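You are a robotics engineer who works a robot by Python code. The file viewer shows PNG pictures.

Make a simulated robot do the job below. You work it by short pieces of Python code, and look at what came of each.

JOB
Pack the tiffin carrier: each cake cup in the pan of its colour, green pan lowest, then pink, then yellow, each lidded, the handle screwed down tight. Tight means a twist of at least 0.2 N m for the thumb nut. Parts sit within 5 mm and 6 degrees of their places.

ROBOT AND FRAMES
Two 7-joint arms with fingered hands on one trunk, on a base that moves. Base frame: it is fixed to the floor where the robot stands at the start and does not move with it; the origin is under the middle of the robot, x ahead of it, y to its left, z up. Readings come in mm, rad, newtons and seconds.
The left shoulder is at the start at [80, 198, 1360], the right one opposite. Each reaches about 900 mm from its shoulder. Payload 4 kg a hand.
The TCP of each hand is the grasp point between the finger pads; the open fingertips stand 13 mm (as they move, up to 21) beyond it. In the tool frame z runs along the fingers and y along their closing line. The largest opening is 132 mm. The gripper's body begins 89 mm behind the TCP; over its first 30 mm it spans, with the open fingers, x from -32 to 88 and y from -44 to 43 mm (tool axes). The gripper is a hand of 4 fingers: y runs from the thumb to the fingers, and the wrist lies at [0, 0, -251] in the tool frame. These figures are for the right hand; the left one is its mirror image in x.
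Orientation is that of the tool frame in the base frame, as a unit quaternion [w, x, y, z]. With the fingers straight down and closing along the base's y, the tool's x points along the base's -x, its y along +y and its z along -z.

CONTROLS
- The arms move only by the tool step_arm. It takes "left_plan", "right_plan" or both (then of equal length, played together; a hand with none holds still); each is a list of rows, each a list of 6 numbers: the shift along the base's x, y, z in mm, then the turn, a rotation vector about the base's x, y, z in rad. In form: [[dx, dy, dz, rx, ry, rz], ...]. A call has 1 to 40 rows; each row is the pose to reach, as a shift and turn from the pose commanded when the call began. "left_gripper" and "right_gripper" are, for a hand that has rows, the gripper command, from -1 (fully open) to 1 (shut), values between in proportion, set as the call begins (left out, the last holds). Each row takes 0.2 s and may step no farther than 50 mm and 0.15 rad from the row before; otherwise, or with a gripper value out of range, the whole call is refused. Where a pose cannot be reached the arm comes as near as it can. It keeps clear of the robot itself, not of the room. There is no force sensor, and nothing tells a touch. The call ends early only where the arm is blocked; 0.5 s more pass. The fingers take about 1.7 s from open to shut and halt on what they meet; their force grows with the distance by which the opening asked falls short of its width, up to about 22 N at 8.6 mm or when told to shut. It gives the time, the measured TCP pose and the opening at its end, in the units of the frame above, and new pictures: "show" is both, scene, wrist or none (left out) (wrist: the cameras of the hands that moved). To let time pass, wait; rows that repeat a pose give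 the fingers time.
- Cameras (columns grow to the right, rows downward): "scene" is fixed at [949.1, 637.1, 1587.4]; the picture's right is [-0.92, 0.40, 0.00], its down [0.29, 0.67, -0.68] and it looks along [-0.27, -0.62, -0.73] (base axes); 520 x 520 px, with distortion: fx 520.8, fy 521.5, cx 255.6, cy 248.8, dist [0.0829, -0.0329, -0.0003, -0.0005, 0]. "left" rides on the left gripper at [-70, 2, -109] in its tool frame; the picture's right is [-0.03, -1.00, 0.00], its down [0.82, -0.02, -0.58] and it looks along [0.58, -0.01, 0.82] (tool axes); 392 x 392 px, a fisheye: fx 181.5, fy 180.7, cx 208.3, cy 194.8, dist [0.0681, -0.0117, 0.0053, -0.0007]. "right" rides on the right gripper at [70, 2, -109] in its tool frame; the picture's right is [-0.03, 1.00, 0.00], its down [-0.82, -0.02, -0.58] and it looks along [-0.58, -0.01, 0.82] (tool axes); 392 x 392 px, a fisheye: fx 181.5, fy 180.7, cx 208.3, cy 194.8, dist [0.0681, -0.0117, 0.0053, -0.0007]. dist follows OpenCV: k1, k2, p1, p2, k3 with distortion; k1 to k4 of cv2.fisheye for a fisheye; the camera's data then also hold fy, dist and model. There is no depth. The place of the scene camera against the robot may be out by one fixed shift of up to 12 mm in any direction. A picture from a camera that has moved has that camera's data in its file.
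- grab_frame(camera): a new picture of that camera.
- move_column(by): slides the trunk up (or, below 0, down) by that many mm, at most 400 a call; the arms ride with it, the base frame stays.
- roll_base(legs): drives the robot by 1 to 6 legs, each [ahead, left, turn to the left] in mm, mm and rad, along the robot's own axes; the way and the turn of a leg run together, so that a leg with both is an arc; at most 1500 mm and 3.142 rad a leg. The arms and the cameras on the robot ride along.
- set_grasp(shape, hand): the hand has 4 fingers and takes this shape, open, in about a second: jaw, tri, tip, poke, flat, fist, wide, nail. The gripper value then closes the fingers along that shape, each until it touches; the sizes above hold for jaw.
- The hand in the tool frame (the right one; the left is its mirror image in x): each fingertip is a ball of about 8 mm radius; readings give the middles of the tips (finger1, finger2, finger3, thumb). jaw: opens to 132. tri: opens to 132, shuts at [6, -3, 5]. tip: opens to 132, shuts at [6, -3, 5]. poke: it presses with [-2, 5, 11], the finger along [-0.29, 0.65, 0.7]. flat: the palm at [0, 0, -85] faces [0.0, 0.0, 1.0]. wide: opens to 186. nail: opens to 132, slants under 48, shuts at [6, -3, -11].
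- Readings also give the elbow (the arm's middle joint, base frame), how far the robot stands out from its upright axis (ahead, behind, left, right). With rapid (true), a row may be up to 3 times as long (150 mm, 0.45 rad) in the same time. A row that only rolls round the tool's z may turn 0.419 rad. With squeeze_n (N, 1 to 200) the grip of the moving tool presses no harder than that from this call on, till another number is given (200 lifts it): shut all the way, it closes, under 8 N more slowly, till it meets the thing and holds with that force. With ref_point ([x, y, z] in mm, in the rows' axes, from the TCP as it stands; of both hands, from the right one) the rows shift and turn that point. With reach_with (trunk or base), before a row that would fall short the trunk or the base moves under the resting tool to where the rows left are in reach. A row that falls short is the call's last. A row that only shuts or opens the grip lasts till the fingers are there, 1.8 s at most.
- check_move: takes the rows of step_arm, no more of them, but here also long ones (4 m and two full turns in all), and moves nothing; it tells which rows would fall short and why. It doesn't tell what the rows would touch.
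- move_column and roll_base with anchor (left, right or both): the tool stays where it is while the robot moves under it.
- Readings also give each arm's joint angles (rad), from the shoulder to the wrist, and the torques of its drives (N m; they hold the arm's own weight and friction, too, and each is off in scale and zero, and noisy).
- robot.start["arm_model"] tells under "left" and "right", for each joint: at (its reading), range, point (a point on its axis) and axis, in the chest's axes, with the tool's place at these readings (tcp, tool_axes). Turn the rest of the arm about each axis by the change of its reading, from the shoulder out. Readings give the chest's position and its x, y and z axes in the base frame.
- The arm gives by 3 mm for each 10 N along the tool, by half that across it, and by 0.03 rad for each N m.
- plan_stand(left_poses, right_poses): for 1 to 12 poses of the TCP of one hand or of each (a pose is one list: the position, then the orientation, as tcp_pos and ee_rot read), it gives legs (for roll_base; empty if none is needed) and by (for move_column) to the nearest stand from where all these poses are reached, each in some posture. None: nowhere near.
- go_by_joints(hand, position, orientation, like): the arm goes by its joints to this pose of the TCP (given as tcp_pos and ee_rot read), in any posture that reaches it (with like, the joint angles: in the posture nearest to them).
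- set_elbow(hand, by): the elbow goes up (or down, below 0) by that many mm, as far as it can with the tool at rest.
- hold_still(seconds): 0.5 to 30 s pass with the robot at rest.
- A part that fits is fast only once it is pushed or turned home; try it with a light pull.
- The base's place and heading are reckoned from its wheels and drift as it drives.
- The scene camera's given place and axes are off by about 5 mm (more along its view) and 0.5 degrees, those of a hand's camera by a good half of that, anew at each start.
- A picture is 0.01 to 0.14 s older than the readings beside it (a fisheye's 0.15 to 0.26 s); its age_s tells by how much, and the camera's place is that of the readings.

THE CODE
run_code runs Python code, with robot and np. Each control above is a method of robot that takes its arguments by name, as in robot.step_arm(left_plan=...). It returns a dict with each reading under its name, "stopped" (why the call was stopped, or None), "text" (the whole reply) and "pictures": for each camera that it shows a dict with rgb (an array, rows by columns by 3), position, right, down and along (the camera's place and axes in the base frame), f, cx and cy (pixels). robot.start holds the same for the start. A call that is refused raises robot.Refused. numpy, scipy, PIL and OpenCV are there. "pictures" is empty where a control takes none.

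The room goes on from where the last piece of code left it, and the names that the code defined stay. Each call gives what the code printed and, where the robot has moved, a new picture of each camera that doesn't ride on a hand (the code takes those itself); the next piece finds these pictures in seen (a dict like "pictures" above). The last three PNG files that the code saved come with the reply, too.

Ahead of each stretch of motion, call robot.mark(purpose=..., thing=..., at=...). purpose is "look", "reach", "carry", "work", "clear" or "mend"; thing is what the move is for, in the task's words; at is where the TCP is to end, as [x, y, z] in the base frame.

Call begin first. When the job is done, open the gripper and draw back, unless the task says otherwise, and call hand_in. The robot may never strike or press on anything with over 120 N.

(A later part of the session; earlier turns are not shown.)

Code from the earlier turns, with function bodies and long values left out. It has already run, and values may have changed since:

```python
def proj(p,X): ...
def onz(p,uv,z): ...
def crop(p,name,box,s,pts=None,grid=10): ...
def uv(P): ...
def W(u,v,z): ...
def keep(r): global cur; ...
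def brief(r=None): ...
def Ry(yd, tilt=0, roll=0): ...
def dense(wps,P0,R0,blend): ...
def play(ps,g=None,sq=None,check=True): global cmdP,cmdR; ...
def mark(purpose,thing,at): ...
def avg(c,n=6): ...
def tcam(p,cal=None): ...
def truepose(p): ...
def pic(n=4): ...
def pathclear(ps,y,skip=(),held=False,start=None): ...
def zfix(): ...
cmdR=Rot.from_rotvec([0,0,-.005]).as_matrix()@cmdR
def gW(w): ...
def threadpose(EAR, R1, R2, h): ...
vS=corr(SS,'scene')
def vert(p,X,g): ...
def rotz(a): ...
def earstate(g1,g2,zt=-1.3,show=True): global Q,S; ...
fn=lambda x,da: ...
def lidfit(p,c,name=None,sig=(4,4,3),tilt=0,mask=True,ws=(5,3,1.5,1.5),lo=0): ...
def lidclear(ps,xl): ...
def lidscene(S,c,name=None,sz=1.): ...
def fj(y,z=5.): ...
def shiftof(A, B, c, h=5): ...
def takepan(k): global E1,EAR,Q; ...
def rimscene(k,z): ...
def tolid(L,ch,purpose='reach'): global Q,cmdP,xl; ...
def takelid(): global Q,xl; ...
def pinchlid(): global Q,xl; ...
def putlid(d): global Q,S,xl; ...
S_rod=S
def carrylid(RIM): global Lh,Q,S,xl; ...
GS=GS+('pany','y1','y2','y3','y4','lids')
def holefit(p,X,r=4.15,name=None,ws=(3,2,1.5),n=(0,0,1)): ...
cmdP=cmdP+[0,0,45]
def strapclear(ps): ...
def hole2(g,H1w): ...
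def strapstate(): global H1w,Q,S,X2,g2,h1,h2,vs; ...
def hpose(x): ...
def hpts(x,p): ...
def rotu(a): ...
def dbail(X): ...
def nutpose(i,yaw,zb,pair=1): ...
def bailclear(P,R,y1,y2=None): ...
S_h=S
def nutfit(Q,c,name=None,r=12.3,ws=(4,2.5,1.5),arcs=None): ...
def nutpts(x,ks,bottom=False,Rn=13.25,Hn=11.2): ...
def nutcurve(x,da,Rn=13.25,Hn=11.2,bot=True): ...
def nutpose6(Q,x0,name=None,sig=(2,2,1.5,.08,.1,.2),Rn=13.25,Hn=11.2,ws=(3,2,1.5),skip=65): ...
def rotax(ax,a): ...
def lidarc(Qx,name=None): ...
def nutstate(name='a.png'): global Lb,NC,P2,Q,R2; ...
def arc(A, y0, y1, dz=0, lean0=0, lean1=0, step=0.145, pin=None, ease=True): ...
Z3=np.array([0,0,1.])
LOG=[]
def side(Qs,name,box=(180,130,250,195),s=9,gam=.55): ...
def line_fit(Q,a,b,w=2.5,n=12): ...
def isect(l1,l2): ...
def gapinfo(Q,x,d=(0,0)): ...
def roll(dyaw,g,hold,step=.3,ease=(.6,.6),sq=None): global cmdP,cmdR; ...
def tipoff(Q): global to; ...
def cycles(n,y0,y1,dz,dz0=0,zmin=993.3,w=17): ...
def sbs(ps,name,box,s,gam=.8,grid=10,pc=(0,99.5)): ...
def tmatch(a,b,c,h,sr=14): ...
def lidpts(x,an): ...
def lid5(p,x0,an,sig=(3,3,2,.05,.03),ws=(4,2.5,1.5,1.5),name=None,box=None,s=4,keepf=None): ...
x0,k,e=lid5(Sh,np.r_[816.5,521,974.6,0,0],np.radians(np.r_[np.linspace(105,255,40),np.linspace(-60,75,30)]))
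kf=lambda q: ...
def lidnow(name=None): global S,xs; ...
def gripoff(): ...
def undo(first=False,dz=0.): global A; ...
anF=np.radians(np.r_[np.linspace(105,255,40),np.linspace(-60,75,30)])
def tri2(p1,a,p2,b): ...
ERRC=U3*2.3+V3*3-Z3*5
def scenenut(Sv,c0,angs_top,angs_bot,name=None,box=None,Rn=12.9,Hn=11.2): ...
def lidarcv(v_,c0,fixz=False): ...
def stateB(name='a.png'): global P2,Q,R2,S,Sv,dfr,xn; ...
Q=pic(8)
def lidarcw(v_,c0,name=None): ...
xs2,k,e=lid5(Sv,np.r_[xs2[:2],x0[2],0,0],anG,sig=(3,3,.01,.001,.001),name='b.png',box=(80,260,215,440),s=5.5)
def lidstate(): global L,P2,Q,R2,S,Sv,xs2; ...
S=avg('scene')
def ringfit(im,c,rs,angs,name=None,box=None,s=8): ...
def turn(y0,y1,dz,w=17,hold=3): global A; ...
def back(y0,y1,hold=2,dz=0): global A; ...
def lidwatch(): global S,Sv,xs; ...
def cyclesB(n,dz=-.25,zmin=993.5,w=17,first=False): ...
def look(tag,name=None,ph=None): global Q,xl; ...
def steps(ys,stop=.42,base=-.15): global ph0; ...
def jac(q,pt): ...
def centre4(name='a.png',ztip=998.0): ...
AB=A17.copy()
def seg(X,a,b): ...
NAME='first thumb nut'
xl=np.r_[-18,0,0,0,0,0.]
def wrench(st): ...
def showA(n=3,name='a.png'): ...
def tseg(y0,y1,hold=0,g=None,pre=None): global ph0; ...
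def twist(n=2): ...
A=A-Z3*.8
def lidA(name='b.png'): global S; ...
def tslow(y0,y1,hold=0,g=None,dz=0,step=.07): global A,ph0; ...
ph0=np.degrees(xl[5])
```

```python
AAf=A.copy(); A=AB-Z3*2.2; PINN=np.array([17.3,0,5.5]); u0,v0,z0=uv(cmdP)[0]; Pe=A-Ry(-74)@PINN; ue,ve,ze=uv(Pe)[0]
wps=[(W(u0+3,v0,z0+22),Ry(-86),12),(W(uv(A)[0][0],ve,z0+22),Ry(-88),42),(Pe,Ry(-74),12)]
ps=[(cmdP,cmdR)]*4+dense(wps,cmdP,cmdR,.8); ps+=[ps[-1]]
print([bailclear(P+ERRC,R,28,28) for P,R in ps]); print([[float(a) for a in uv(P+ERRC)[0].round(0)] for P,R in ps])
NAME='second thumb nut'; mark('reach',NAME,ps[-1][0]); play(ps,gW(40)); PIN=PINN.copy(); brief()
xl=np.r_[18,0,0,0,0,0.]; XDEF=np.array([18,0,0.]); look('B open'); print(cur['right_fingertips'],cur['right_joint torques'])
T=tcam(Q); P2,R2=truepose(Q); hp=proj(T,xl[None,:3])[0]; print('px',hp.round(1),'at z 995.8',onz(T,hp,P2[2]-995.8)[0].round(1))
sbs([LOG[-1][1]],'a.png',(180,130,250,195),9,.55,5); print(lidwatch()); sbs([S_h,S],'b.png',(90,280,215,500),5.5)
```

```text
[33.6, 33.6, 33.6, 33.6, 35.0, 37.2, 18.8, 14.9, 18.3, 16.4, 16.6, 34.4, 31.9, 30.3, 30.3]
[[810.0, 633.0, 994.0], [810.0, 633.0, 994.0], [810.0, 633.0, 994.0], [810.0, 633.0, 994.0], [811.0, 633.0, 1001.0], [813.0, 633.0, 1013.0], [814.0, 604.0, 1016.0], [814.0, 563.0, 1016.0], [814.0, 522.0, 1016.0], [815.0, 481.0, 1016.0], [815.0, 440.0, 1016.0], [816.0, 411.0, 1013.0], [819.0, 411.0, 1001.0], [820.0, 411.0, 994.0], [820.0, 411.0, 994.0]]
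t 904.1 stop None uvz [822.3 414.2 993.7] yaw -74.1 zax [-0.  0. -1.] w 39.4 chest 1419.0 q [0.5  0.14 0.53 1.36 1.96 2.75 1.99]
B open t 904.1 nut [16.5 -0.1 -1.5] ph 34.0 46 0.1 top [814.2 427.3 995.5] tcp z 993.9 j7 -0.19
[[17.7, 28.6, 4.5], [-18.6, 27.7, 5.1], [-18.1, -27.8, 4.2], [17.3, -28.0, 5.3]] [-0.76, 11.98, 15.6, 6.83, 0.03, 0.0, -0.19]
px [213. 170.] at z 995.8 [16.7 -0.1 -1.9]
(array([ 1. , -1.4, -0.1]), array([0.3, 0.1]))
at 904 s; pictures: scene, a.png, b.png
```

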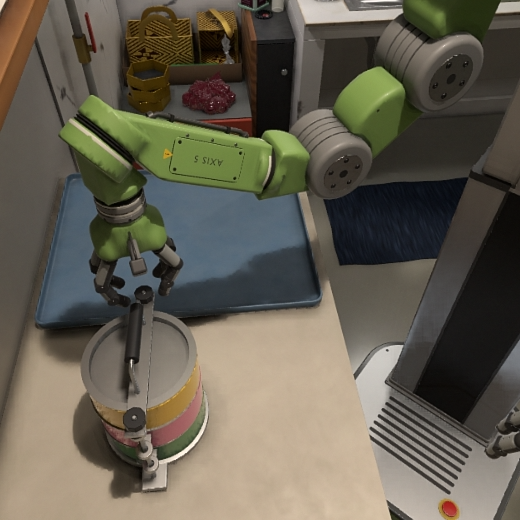

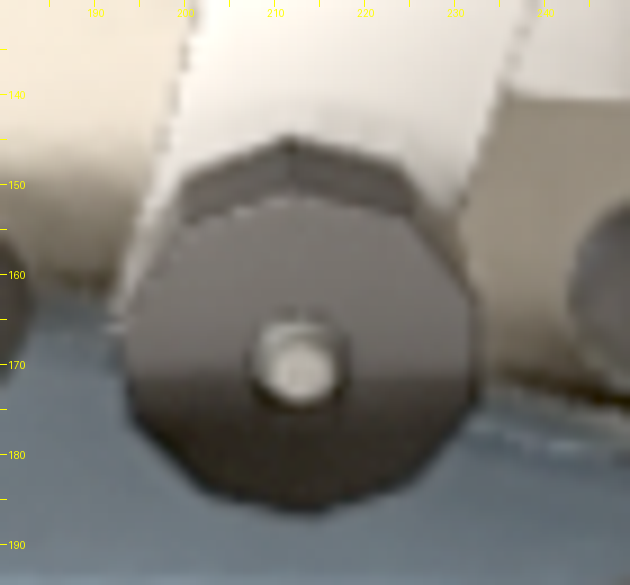

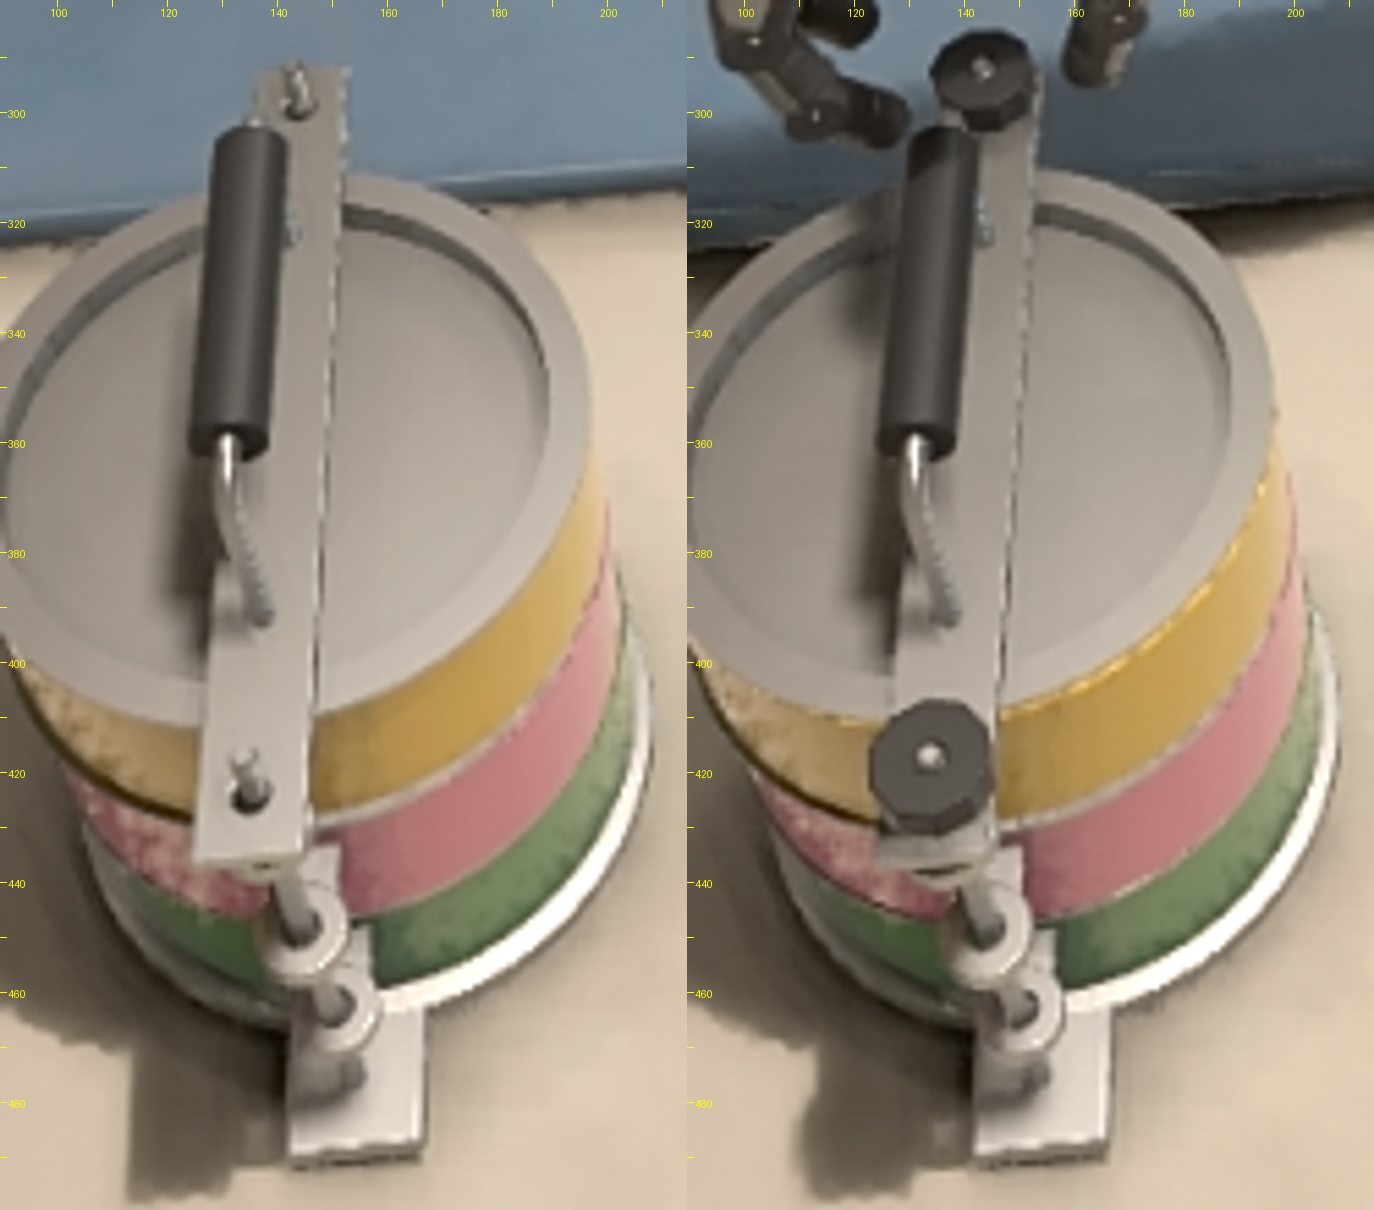

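```python
bA=np.array([-.3,12.0,15.7,6.75,.085,-.055,-.15]); ph0=np.degrees(xl[5])
A=A+cmdR@np.array([-2.2,0,0])+Z3*.6; P=A-cmdR@PIN; mark('work',NAME+' (tighten)',P); play([(P,cmdR)]*2); look('B open')
tslow(-74,-95,9,1.0,-1.2); twist(1)
def showB(n=3,name='a.png'): sbs([l[1] for l in LOG[-n:]],name,(180,130,250,195),7,.55,5)
showB(2)
```

```text
B open t 904.6 nut [16.8 -0.5 -1. ] ph 34.0 45 0.13 top [814.2 424.1 997.2] tcp z 996.2 j7 -0.21
seg t 908.9 nut [19.4 -0.2 -0.9] ph 16.4 42 0.12 top [814.2 427.  995.3] tcp z 994.5 j7 0.36
    yaw -95 lag 17.6 wrench [2.27 2.81 1.79 0.46] [[18.1, 17.8, 4.4], [-18.6, 5.0, 4.1], [-18.4, -5.4, 3.8], [16.7, -16.4, 3.9]] 15.1
    twist [0.46 0.4 ] mean [3.05 3.34 1.85 0.43] j7 [0.36, 0.32]
at 909 s; pictures: scene, a.png
```

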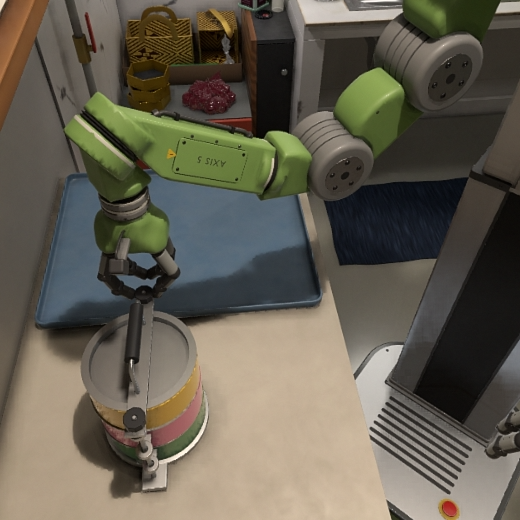

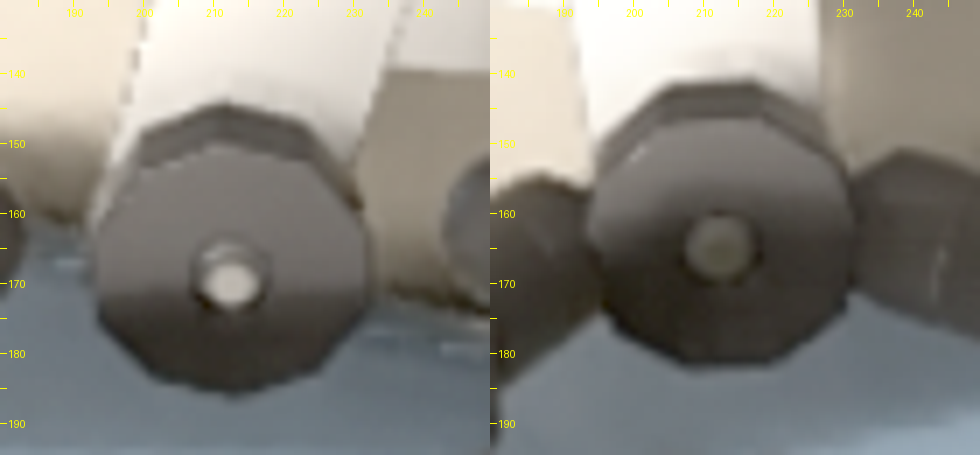

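```python
u0,v0,z0=uv(cmdP)[0]; Pe=W(755,150,1010)
wps=[(W(u0,v0-6,z0+28),Ry(-92),14),(W(u0-5,v0-70,z0+42),Ry(-85),35),(Pe,Ry(-50),42)]
ps=[(cmdP,cmdR)]*3+dense(wps,cmdP,cmdR,.8)
print([bailclear(P+ERRC,R,y,y) for (P,R),y in zip(ps,np.minimum(20+11*np.arange(len(ps)),100))][:9], pathclear(ps[6:],90,GS+('handle','nuts'),start=ps[5]))
mark('clear','tiffin carrier',Pe); play(ps+[ps[-1]],-1.0); brief()
S=avg('scene'); Sv=dict(vS); Sv['rgb']=S['rgb']; crop(S,'a.png',(70,275,225,505),5)
Q=pic(6); crop(Q['rgb'],'b.png',(0,0,392,392),2.5)
xs,k,e=lid5(Sv,np.r_[xs2[:2],x0[2],0,0],anF,sig=(3,3,2,.05,.03)); print('lid vs first seating',(xs-x0)[:3].round(1),np.degrees(xs[3:]).round(1),k,e)
print(ringfit(S,[816.5,519.5,974.6,.5],(76.2,65.7),np.r_[np.linspace(105,255,40),np.linspace(-60,75,30)]), 'carrier shift px',shiftof(S_rod,S,(143,489)))
sbs([robot.start['pictures']['scene'],S],'c.png',(0,0,520,520),1.6,1,40,(0,100))
```

```text
[34.2, 39.3, 39.5, 47.1, 60.0, 72.1, 89.2, 109.0, 132.7] [(66.5, 'shelf', 1), (67.5, 'shelf', 1), (68.5, 'shelf', 0)]
t 914.9 stop None uvz [ 759.4  156.5 1003.2] yaw -50.1 zax [-0. -0. -1.] w 184.2 chest 1419.0 q [ 1.14 -0.36  1.14  1.2   2.06  2.62  1.04]
scene frame noise 1.0956227901607292 [[949.1, 637.2, 1587.4], [949.1, 637.2, 1587.4]]
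lid vs first seating [ 1.2 -2.2 -1.3] [ 0.1 -0.1] 133 0.2
(array([819.05, 519.69,  -0.47]), 136, 0.2) carrier shift px (array([-0.16, -0.04]), 0.27)
at 915 s; pictures: scene, a.png, b.png, c.png
```

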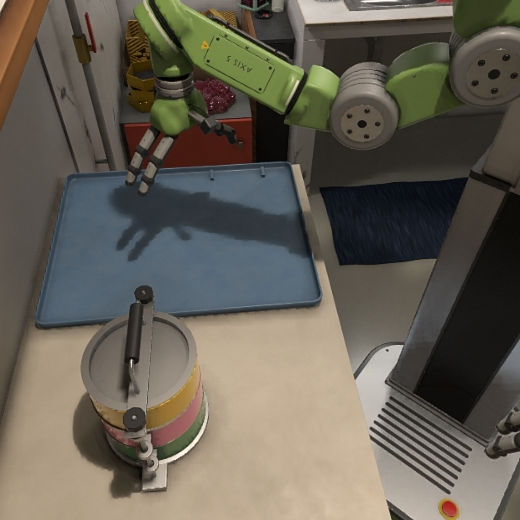

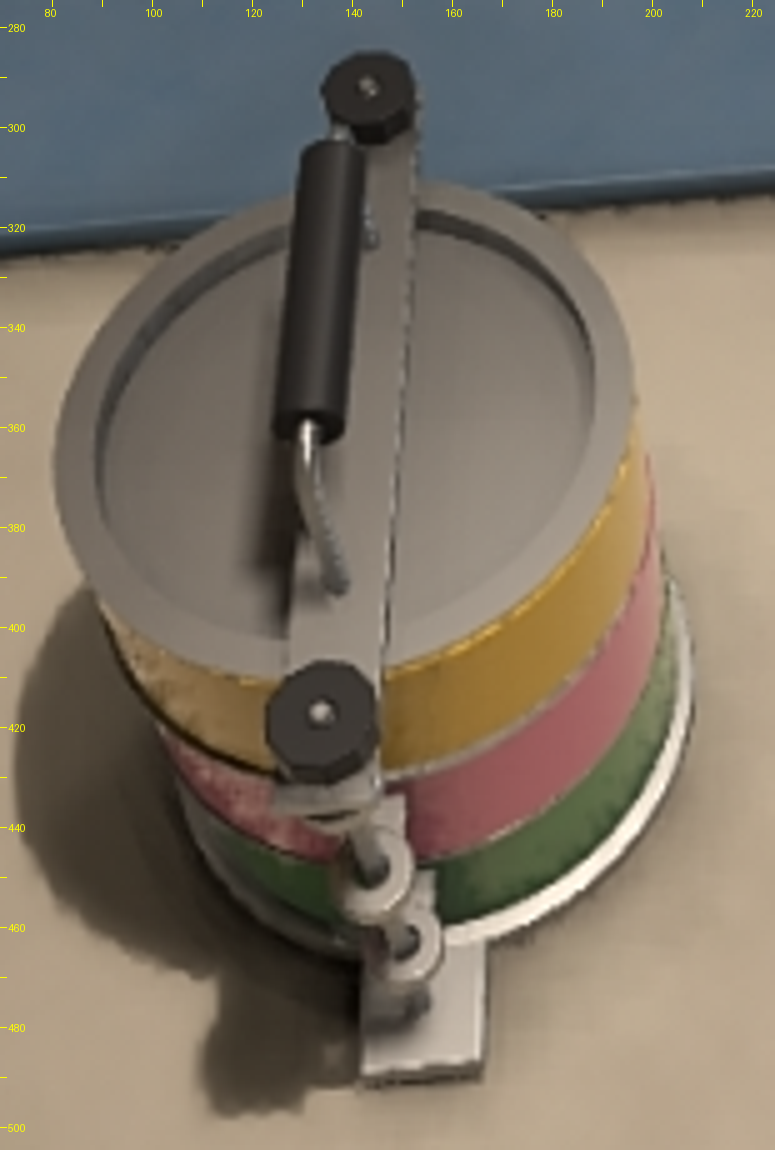

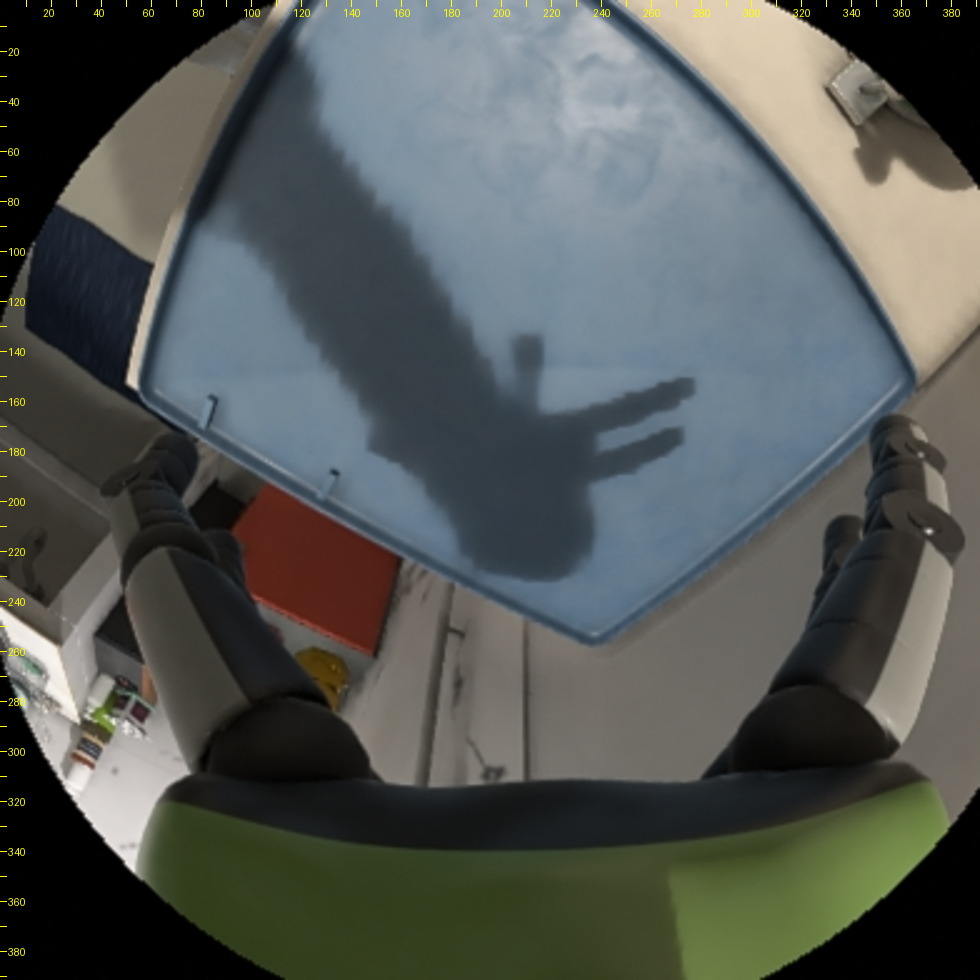

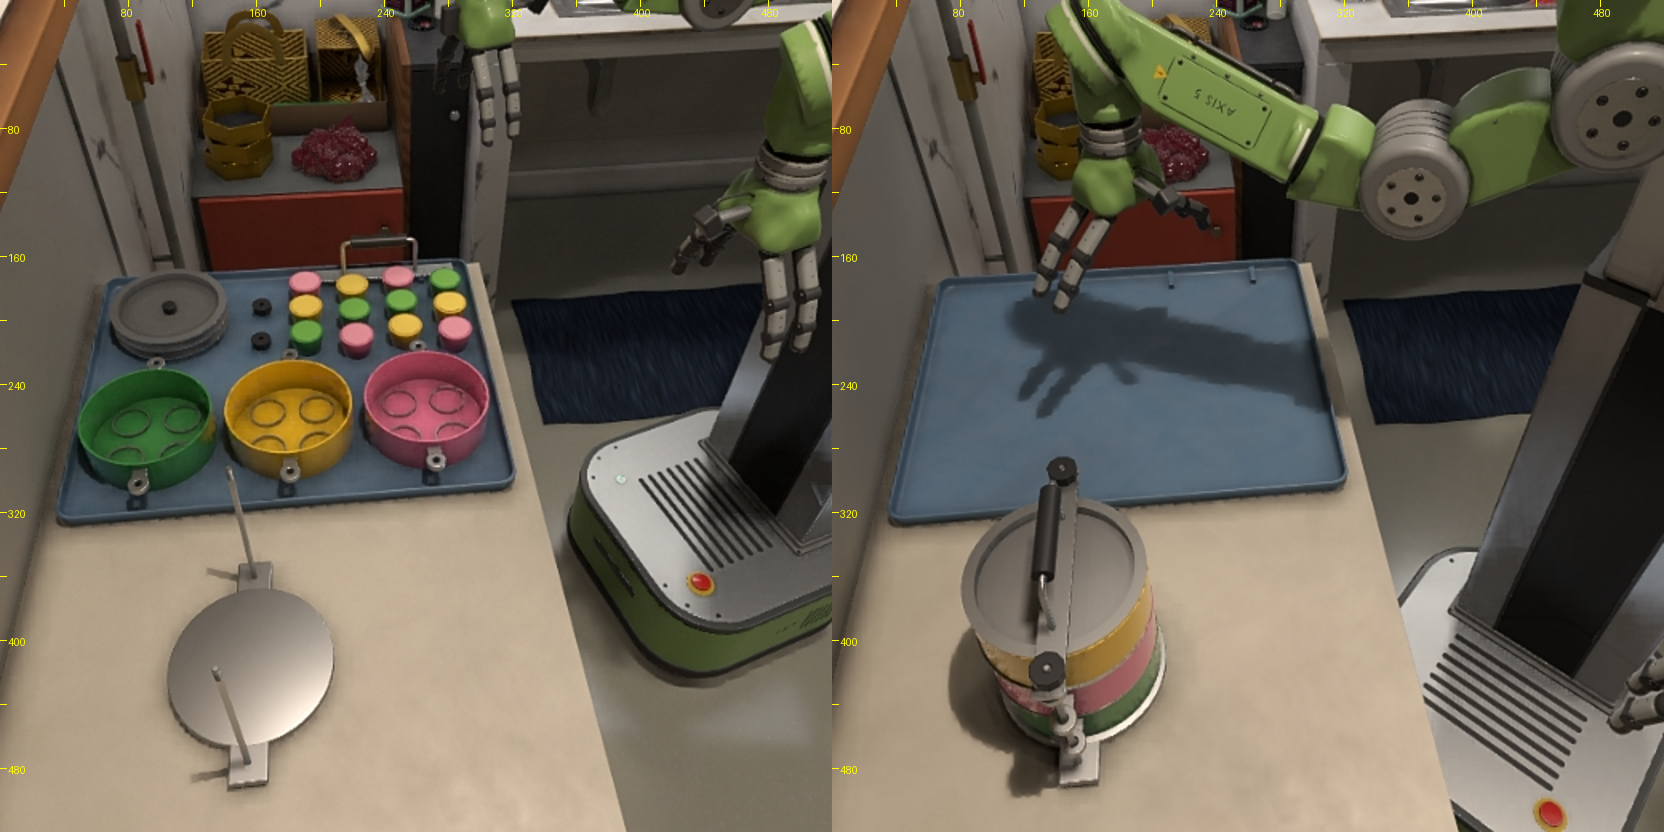

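Request:
hand_in()

```text
Handed in.
```

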